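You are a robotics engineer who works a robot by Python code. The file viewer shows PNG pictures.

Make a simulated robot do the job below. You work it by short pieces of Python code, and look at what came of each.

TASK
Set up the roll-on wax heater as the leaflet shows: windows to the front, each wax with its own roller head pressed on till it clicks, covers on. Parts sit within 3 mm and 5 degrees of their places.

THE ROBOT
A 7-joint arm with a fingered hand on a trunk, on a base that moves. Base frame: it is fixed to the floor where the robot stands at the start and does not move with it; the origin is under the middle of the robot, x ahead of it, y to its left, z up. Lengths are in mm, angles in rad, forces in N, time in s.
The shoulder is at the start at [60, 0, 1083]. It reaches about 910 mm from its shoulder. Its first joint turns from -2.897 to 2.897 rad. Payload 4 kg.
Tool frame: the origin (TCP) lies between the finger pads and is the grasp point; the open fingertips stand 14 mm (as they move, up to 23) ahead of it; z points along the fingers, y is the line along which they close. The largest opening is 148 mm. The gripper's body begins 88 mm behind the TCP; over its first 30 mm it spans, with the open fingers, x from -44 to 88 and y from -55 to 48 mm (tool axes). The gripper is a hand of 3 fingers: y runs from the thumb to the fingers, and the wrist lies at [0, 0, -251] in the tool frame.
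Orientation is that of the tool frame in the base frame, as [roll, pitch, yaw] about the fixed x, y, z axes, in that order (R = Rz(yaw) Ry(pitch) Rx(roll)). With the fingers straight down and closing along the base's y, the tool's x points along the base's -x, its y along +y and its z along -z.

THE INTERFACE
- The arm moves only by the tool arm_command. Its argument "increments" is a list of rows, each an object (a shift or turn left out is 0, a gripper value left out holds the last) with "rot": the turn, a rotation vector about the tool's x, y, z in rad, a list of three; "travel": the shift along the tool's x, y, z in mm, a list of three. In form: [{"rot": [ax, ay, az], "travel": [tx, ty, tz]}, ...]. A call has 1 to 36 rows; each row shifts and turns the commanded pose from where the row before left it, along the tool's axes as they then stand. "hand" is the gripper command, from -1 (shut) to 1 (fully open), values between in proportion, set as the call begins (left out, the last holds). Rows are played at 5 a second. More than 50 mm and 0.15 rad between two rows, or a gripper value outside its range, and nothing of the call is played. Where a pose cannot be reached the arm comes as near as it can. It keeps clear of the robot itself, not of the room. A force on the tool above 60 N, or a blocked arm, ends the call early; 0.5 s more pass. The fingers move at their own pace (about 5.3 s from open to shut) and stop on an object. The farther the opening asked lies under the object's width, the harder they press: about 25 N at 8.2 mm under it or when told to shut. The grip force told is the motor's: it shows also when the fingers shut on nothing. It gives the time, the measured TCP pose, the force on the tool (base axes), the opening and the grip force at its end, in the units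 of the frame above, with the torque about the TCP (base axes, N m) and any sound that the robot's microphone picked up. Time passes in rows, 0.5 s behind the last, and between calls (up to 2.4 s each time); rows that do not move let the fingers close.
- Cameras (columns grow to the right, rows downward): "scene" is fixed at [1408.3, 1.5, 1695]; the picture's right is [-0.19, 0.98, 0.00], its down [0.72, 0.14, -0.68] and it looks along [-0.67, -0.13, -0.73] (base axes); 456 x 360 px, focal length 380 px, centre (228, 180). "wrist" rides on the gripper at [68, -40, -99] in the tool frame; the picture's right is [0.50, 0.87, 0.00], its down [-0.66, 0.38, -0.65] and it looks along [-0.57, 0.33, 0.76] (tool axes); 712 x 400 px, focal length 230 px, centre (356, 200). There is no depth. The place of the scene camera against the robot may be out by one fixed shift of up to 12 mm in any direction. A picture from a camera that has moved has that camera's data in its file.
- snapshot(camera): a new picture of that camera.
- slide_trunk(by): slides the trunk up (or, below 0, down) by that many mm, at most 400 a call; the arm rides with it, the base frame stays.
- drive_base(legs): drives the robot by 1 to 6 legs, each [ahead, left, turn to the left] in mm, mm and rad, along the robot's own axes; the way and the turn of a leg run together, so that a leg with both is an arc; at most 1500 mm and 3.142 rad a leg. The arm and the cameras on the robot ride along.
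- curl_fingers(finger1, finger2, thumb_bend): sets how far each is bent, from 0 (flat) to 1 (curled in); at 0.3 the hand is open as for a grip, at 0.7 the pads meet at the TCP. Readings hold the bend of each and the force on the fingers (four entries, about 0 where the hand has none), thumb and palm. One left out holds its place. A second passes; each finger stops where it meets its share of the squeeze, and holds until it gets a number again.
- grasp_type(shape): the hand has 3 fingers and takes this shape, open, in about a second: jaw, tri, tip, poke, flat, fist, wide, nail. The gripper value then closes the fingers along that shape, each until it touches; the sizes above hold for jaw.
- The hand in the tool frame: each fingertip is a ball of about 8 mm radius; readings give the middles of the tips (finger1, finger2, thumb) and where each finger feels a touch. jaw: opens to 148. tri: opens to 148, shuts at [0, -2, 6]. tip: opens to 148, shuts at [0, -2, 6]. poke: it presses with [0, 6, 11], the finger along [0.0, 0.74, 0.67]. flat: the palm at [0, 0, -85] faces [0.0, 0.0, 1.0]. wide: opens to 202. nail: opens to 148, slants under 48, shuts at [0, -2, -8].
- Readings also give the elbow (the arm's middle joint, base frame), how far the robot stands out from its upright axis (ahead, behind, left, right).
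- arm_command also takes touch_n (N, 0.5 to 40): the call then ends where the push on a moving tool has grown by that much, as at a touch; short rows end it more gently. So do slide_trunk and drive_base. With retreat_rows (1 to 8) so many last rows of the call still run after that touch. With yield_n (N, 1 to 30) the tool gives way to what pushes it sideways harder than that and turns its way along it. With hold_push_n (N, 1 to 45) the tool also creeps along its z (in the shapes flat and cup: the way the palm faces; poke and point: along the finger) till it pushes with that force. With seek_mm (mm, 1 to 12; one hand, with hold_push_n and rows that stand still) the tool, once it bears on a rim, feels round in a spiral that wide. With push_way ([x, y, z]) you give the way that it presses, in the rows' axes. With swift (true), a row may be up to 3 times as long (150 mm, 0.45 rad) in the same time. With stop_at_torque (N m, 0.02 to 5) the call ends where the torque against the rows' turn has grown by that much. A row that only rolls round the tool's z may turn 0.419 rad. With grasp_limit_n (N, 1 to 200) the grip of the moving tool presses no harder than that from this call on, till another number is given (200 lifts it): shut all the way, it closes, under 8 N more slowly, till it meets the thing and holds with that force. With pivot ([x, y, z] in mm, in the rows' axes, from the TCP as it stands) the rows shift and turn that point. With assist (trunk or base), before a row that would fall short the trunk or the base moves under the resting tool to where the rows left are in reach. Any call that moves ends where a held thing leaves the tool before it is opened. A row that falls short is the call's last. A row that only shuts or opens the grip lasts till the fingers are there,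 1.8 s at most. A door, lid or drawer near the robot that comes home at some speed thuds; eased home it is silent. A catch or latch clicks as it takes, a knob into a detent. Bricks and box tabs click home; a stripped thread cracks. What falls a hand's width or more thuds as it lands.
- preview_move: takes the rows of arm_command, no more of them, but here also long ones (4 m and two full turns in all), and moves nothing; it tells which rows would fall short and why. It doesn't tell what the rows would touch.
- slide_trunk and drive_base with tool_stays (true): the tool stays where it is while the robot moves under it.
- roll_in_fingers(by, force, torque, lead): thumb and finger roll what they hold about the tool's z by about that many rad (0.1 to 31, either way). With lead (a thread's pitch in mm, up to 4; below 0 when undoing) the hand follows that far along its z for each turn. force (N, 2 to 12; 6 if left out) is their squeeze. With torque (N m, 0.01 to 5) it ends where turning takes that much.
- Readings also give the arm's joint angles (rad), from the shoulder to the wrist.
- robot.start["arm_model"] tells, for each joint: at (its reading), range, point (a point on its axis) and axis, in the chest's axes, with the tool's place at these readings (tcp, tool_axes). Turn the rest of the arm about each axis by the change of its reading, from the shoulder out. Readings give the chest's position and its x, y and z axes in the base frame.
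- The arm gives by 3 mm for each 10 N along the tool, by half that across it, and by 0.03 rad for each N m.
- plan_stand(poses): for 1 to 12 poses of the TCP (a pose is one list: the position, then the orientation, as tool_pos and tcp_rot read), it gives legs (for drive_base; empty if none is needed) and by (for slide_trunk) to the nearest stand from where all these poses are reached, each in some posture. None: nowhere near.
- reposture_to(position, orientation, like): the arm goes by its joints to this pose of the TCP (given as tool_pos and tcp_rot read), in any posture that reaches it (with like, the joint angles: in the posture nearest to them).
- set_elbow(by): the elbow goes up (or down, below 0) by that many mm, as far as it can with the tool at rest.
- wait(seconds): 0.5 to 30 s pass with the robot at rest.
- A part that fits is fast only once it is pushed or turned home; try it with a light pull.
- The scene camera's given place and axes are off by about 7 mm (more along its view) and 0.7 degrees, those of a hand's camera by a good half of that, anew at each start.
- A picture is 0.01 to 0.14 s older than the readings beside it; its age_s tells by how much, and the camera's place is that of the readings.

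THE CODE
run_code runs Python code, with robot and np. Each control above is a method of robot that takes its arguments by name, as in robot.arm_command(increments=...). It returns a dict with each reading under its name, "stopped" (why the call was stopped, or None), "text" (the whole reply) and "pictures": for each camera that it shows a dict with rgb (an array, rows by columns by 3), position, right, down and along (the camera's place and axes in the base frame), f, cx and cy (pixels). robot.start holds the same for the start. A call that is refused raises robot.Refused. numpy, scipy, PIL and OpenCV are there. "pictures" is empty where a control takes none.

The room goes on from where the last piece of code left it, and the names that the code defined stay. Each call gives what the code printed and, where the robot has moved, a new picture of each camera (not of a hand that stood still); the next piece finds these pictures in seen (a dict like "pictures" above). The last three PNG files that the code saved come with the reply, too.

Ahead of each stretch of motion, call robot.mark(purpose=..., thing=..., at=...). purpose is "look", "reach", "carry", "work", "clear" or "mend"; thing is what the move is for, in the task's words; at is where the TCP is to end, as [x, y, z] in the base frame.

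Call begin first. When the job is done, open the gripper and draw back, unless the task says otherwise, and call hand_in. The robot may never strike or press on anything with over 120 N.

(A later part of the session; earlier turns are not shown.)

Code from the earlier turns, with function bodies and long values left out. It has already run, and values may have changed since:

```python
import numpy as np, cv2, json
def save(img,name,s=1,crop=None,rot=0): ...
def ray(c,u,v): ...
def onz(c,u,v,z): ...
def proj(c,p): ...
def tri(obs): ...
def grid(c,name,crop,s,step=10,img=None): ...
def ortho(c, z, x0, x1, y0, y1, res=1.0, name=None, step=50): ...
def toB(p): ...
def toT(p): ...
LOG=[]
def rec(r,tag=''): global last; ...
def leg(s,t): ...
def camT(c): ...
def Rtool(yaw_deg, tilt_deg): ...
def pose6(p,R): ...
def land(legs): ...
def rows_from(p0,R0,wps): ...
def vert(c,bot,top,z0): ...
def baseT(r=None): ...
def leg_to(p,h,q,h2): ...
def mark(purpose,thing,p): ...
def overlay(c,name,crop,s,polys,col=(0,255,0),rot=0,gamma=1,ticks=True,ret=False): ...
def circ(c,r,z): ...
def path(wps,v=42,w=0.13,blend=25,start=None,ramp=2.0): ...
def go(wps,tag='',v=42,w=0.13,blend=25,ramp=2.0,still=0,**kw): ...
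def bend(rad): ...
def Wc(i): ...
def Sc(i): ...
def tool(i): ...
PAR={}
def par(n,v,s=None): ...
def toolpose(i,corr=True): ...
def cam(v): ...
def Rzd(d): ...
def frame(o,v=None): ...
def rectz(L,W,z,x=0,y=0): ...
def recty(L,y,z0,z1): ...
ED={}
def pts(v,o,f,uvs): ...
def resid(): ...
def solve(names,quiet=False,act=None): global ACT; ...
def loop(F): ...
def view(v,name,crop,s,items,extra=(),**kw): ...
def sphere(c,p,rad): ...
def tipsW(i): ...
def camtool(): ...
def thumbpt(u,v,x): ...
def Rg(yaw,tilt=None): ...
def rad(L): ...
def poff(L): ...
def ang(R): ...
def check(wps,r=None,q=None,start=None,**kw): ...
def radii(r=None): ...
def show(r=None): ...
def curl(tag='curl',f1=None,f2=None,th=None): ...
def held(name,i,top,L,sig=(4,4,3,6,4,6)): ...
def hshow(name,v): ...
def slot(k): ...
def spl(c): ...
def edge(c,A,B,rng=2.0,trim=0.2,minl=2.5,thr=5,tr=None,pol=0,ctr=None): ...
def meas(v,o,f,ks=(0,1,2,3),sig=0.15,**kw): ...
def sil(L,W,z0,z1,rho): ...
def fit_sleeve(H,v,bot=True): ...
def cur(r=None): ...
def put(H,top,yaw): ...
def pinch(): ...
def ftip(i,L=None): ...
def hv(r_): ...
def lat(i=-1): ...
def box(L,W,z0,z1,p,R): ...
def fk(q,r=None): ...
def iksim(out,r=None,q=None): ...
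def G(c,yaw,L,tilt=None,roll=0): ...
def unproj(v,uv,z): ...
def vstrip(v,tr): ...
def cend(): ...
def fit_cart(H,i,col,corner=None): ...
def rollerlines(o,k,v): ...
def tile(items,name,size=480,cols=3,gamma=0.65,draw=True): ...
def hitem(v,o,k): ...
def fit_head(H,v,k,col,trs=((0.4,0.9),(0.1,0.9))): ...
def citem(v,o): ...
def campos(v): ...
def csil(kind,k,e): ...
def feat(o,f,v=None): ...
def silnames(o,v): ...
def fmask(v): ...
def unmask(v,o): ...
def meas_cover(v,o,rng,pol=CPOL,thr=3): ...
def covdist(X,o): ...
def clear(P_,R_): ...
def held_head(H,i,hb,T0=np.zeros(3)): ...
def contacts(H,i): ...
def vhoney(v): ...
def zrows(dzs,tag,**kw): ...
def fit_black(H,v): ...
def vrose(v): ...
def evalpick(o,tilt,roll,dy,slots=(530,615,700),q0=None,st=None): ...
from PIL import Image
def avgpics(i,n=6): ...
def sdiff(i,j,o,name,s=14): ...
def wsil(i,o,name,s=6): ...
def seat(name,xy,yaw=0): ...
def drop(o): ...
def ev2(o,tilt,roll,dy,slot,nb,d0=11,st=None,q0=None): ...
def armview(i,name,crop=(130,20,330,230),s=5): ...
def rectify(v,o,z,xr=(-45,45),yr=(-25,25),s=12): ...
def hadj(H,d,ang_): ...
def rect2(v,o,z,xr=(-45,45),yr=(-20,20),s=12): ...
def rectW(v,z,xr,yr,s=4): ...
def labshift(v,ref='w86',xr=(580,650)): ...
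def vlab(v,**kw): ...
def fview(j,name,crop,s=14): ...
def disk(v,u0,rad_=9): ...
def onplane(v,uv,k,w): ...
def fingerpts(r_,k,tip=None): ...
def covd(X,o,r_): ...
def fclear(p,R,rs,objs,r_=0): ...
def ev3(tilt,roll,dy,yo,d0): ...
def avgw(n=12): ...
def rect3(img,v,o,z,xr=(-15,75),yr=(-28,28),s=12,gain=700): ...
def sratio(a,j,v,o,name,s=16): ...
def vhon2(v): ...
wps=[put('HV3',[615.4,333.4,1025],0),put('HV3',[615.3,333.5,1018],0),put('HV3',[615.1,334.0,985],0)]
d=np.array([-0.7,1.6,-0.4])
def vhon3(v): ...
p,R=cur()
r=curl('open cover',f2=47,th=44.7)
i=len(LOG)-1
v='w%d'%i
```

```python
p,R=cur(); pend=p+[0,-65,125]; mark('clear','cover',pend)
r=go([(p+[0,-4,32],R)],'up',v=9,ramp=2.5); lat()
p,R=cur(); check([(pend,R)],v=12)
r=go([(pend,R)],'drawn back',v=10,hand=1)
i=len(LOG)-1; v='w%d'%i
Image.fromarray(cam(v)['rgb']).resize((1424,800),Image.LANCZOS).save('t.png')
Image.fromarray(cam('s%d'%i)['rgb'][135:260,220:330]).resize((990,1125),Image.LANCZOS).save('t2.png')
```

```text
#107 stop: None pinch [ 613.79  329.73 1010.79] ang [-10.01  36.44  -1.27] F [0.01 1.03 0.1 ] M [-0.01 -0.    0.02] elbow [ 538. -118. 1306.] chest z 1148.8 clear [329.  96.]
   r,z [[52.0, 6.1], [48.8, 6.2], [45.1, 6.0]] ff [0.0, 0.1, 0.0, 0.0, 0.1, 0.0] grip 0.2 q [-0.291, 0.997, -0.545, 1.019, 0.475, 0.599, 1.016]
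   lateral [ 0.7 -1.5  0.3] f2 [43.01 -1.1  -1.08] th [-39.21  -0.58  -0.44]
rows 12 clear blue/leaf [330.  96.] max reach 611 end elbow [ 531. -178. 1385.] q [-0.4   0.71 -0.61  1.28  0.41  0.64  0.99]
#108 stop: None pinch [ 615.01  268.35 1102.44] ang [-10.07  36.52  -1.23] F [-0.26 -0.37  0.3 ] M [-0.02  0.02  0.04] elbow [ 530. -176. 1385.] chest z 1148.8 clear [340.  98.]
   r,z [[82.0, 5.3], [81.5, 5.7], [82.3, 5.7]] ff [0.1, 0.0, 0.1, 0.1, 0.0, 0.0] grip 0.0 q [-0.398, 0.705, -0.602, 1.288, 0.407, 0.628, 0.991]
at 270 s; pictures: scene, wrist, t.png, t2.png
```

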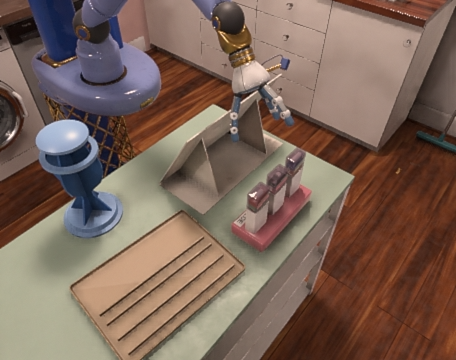

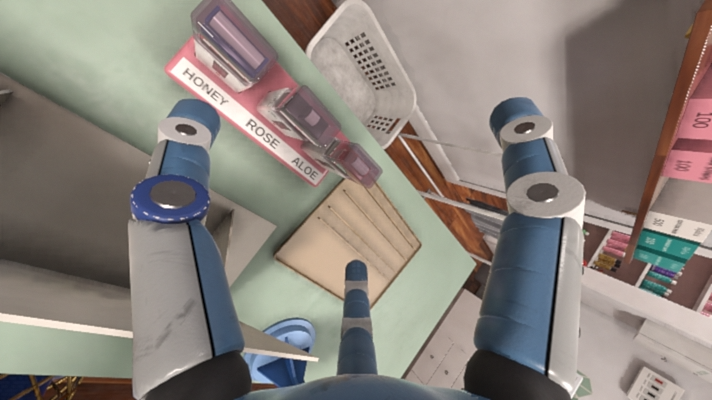

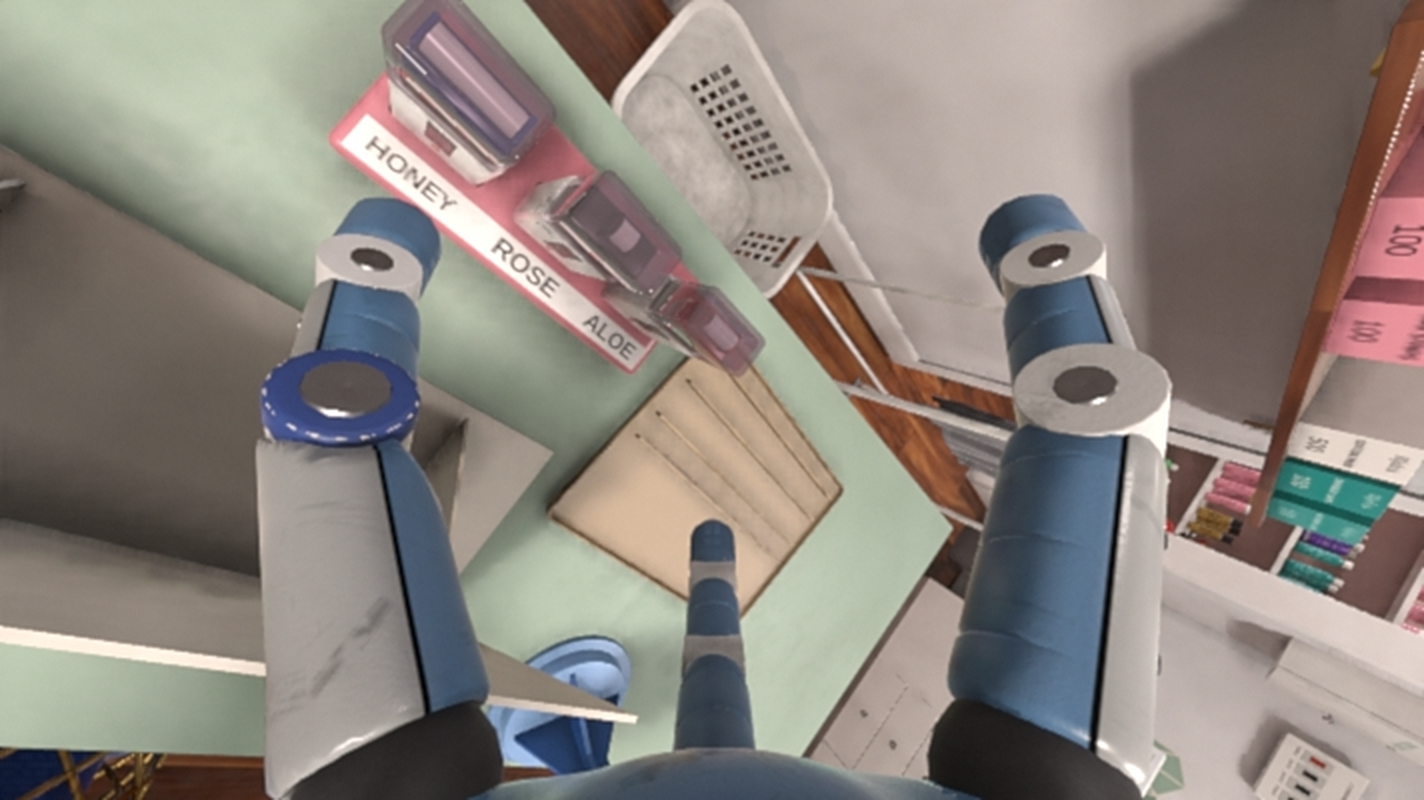

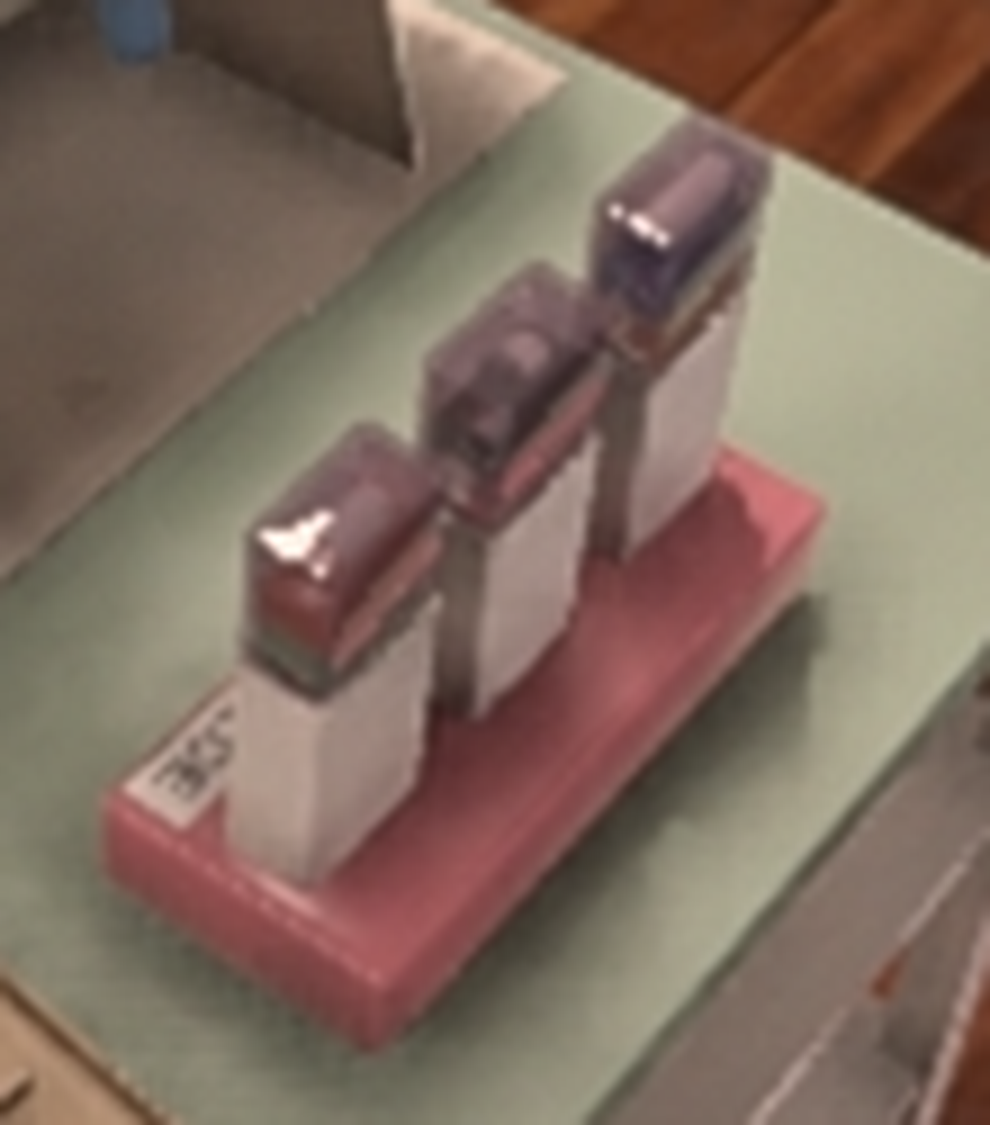

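```python
LOG[i]['pictures']['wrist']['rgb']=np.round(avgw(8)).astype(np.uint8)
meas(v,'heat','strip',(0,1,2,3),rng=3); solve(['v%d'%i],act=['heat'])
vhon2('w107')
for o,s_ in (('VY','SY'),('VR','SR'),('VA','SA')):
    drop(o); par(o,[*PAR[s_][:2],989.7,0,0,0],[3,3,3,4,3,3])
    for k in range(2):
        meas_cover(v,o,3,pol=(-0.7,-1,-0.3))
        if o!='VA': meas_cover('w107',o,3,pol=(-0.7,-1,-0.3))
        meas_cover('s%d'%i,o,1.5,pol=(-0.5,-1,-0.3))
        solve([o],act=[o],quiet=(k==0))
    print('   off sleeve',(PAR[o][:2]-PAR[s_][:2]).round(1))
c=cam(v); polys=[feat(o,f,v)[:2] for o in ('VY','VR','VA') for f in silnames(o,v)]
Image.fromarray(overlay(c,'',(150,0,400,200),5,polys,gamma=0.9,ticks=False,ret=True)).save('t.png')
sv='s%d'%i; polys=[feat(o,f,sv)[:2] for o in ('VY','VR','VA') for f in silnames(o,sv)]+[(loop(feat(o,'out')),(255,255,0)) for o in ('SY','SR','SA')]
Image.fromarray(overlay(cam(sv),'',(225,140,325,255),9,polys,gamma=0.9,ticks=False,ret=True)).save('t2.png')
# leaflet, rectified from the best earlier wrist picture
Lc=np.array([[325.5,136,1069],[745.5,136,1069],[745.5,-14,809],[325.5,-14,809]]); n_=np.cross(Lc[3]-Lc[0],Lc[1]-Lc[0]); best=[]
for j in range(len(LOG)):
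    try: c=cam('w%d'%j)
    except Exception as e: continue
    if (c['position']-Lc[0])@n_<=0 or ((Lc-c['position'])@c['along']).min()<10: continue
    uv=proj(c,Lc)
    if uv.min()>-15 and uv[:,0].max()<730 and uv[:,1].max()<415: best.append((cv2.contourArea(uv.astype(np.float32)),j))
best.sort(reverse=True); print(best[:6])
ims=[]
for _,j in best[:2]:
    c=cam('w%d'%j); M=cv2.getPerspectiveTransform(proj(c,Lc).astype(np.float32),np.float32([[0,0],[840,0],[840,600],[0,600]])); ims.append(cv2.warpPerspective(c['rgb'],M,(840,600),flags=cv2.INTER_CUBIC))
if ims: Image.fromarray(np.concatenate(ims,0)).save('t3.png')
```

```text
rms 0.42
  v108 [ 0.72  0.93 -1.17  0.72 -0.4  -0.14] +- [0.2  0.21 0.34 0.64 0.63 0.69]
rms 0.41
  v107 [ 0.76  0.57 -0.25  0.36 -0.5  -0.05] +- [0.16 0.17 0.39 0.67 0.66 0.69]
rms 0.61
  VY [530.13 333.73 990.02   0.07  -0.46   1.59] +- [0.11 0.1  0.24 0.33 0.25 0.46]
   off sleeve [ 0.2 -0.1]
rms 1.07
  VR [614.39 333.27 988.2   -0.16   0.46  -2.45] +- [0.38 0.13 0.36 0.48 0.32 0.5 ]
   off sleeve [-0.3 -0.5]
rms 0.55
  VA [700.29 332.99 990.94   0.65   0.46  -0.51] +- [0.72 0.3  0.43 0.51 0.45 1.03]
   off sleeve [ 0.5 -0.7]
[(35204.52723006881, 0), (17484.420359161217, 3), (11828.24537799647, 4)]
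at 270 s; pictures: t.png, t2.png, t3.png
```

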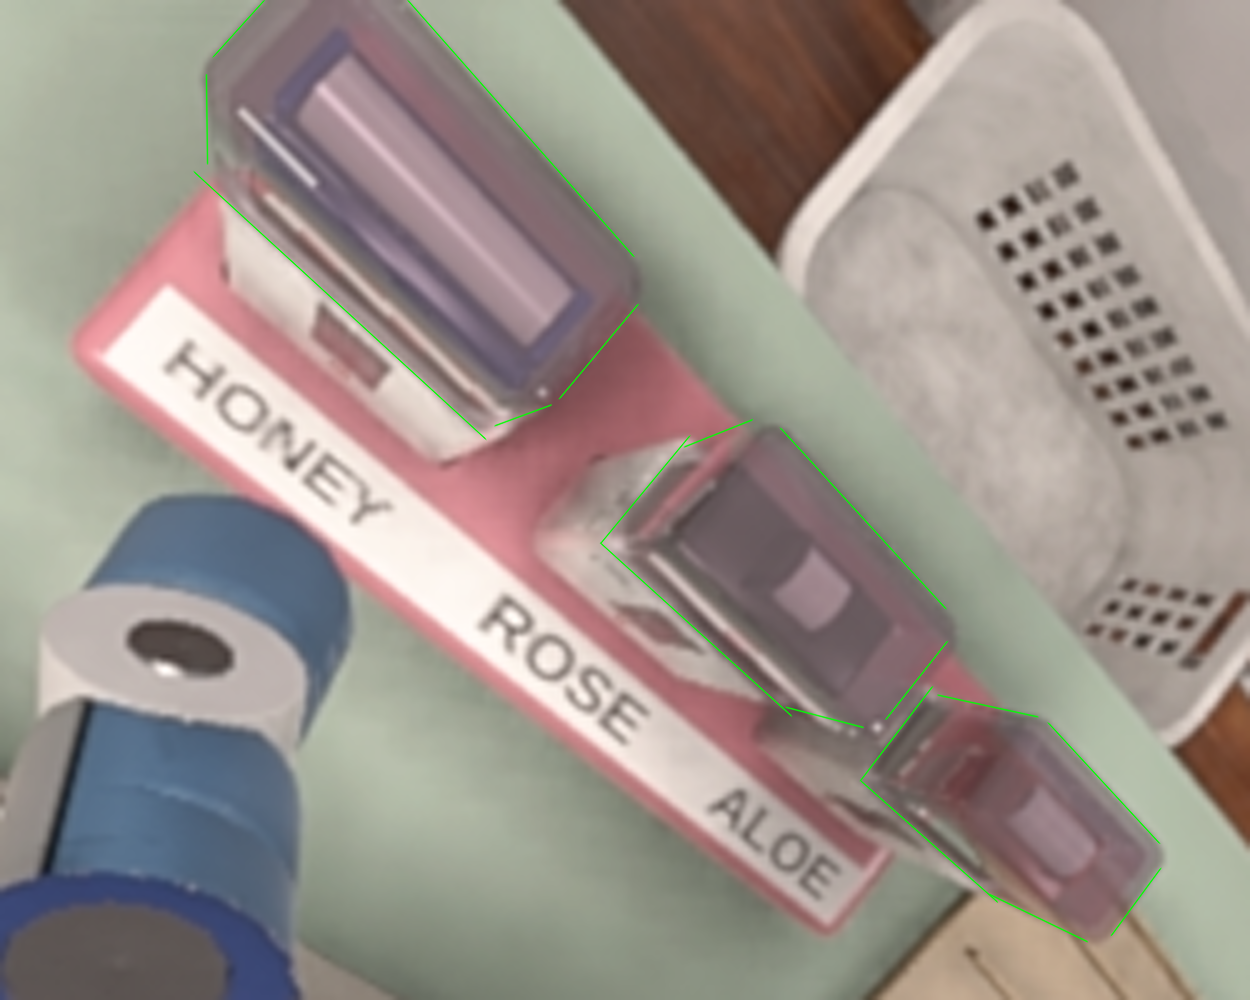

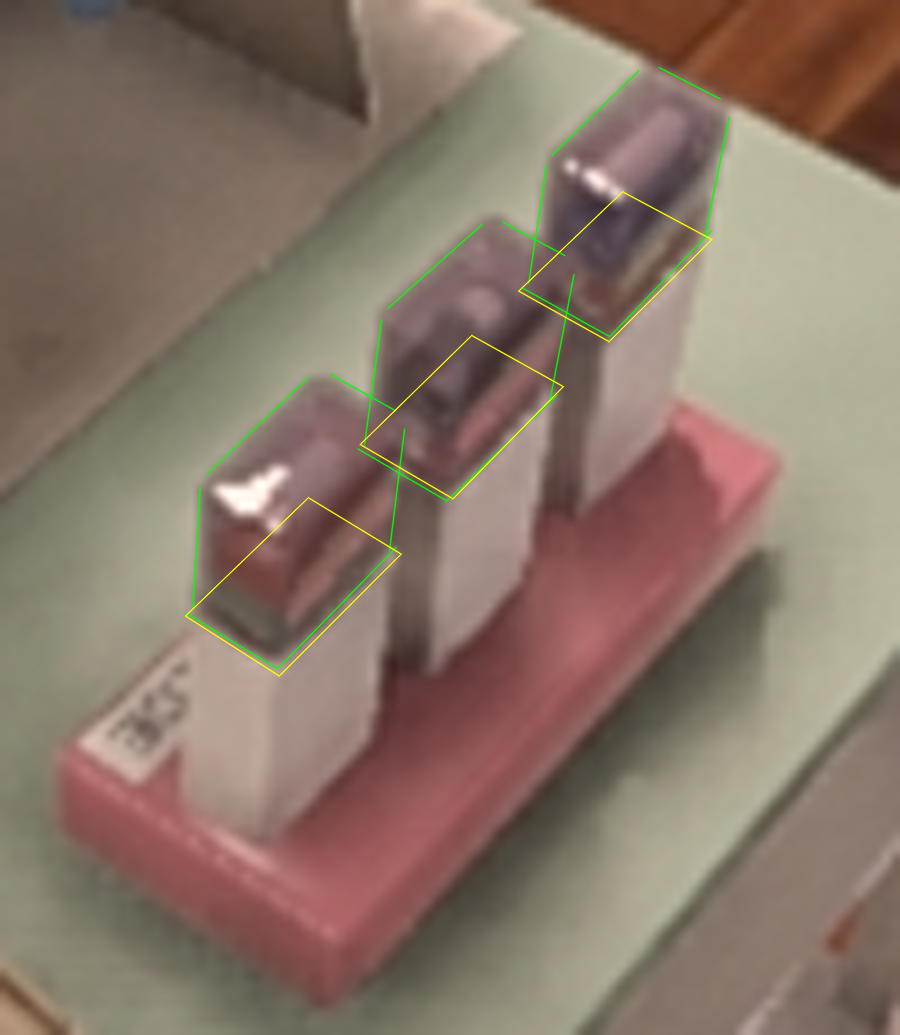

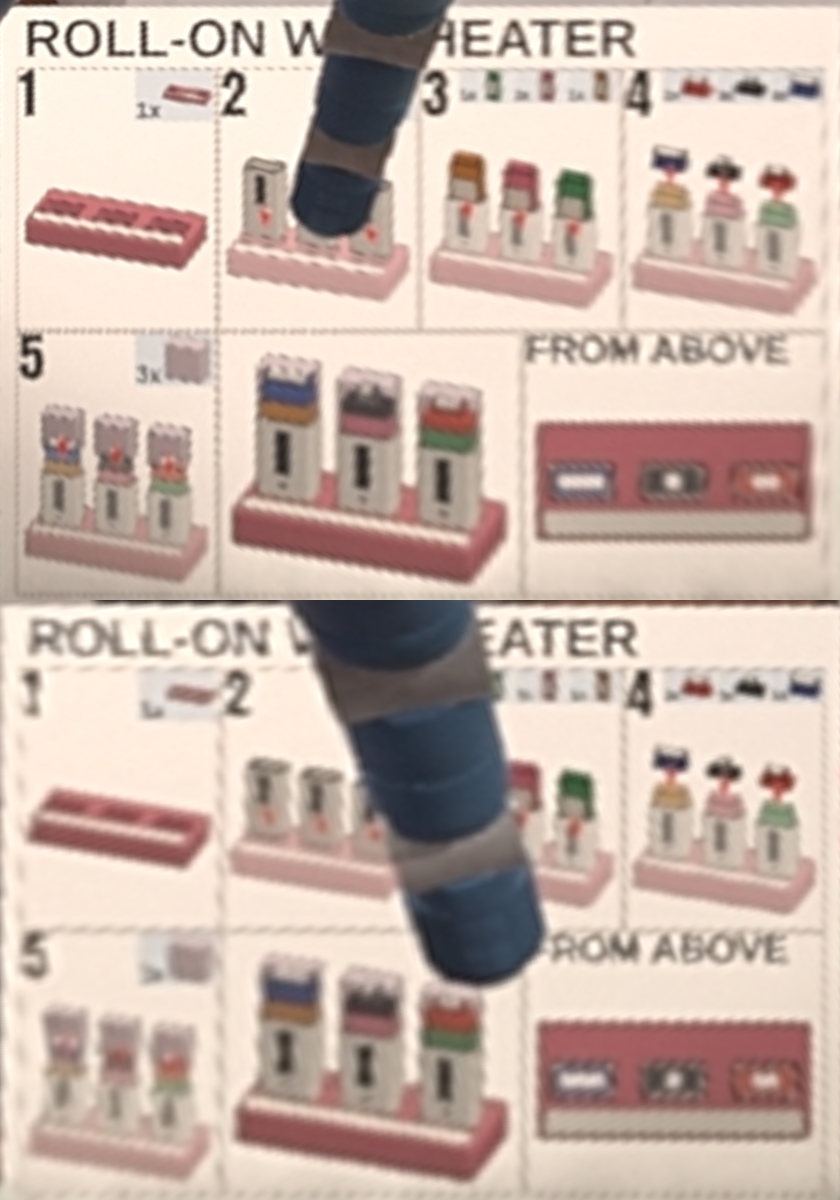

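```python
drop('VR'); par('VR',[615.8,333.0,989.5,-0.5,0,0],[3,3,3,4,3,3])
for w_ in ('w106','w107','w108'): meas_cover(w_,'VR',1.5,pol=(-0.7,-1,-0.3))
meas_cover(sv,'VR',1.0,pol=(-0.5,-1,-0.3))
def edres(o):
    for key,(E,wt) in list(ED.items()):
        if key[1]!=o: continue
        F=feat(o,key[2],key[0]); a,b=proj(cam(key[0]),F[:2]); t=(b-a)/np.linalg.norm(b-a); print(key[0],key[2],len(E),round(float(((E-a)@np.array([-t[1],t[0]])).mean()),2),end=' | ')
    print()
edres('VR'); solve(['VR'],act=['VR']); edres('VR')
PAR['VR']=np.array([615.8,333.0,989.5,-0.5,0,0.])
ims=[]
for w_,crop,s_ in (('w107',(245,120,365,240),5),('w108',(255,70,355,170),6),(sv,(255,157,295,197),15)):
    ims.append(overlay(cam(w_),'',crop,s_,[feat('VR',f,w_)[:2] for f in silnames('VR',w_)],gamma=0.8,ticks=False,ret=True))
Image.fromarray(np.concatenate(ims,1)).save('t.png')
```

```text
w106 cst0 21 0.35 | w106 cst1 7 -1.0 | w106 cst2 21 -0.4 | w106 csv0 5 0.24 | w106 csv3 10 -0.75 | w107 cst0 20 -0.3 | w107 cst1 9 -0.12 | w107 cst2 15 0.25 | w108 csb0 24 -0.23 | w108 cst1 11 0.72 | w108 cst2 23 0.2 | w108 csb3 16 -1.01 | w108 csv1 5 -0.16 | w108 csv3 5 -0.18 | s108 cst0 8 0.03 | s108 csb1 4 -0.57 | s108 csb2 10 -0.04 | s108 cst3 3 -0.1 | s108 csv1 6 -0.37 | 
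rms 0.57
  VR [615.86 332.98 989.17  -0.29   0.15  -0.77] +- [0.31 0.09 0.27 0.28 0.29 0.45]
w106 cst0 21 0.44 | w106 cst1 7 -1.13 | w106 cst2 21 -0.29 | w106 csv0 5 0.19 | w106 csv3 10 -0.51 | w107 cst0 20 -0.28 | w107 cst1 9 -0.25 | w107 cst2 15 0.3 | w108 csb0 24 -0.19 | w108 cst1 11 0.61 | w108 cst2 23 0.32 | w108 csb3 16 -0.3 | w108 csv1 5 -0.09 | w108 csv3 5 0.31 | s108 cst0 8 0.09 | s108 csb1 4 -0.8 | s108 csb2 10 -0.13 | s108 cst3 3 0.11 | s108 csv1 6 -0.41 |
at 270 s; pictures: t.png
```

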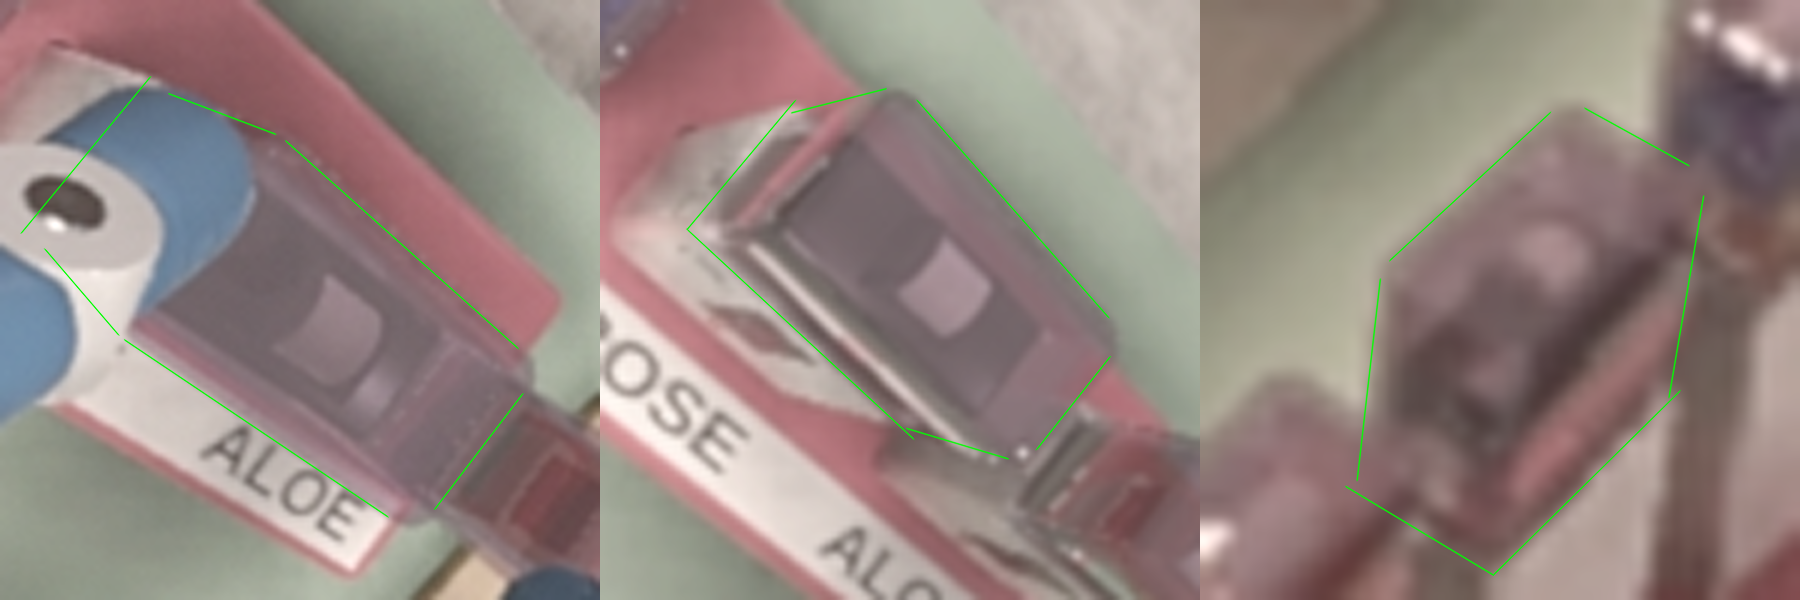

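Request:
hand_in()

```text
Handed in.
```

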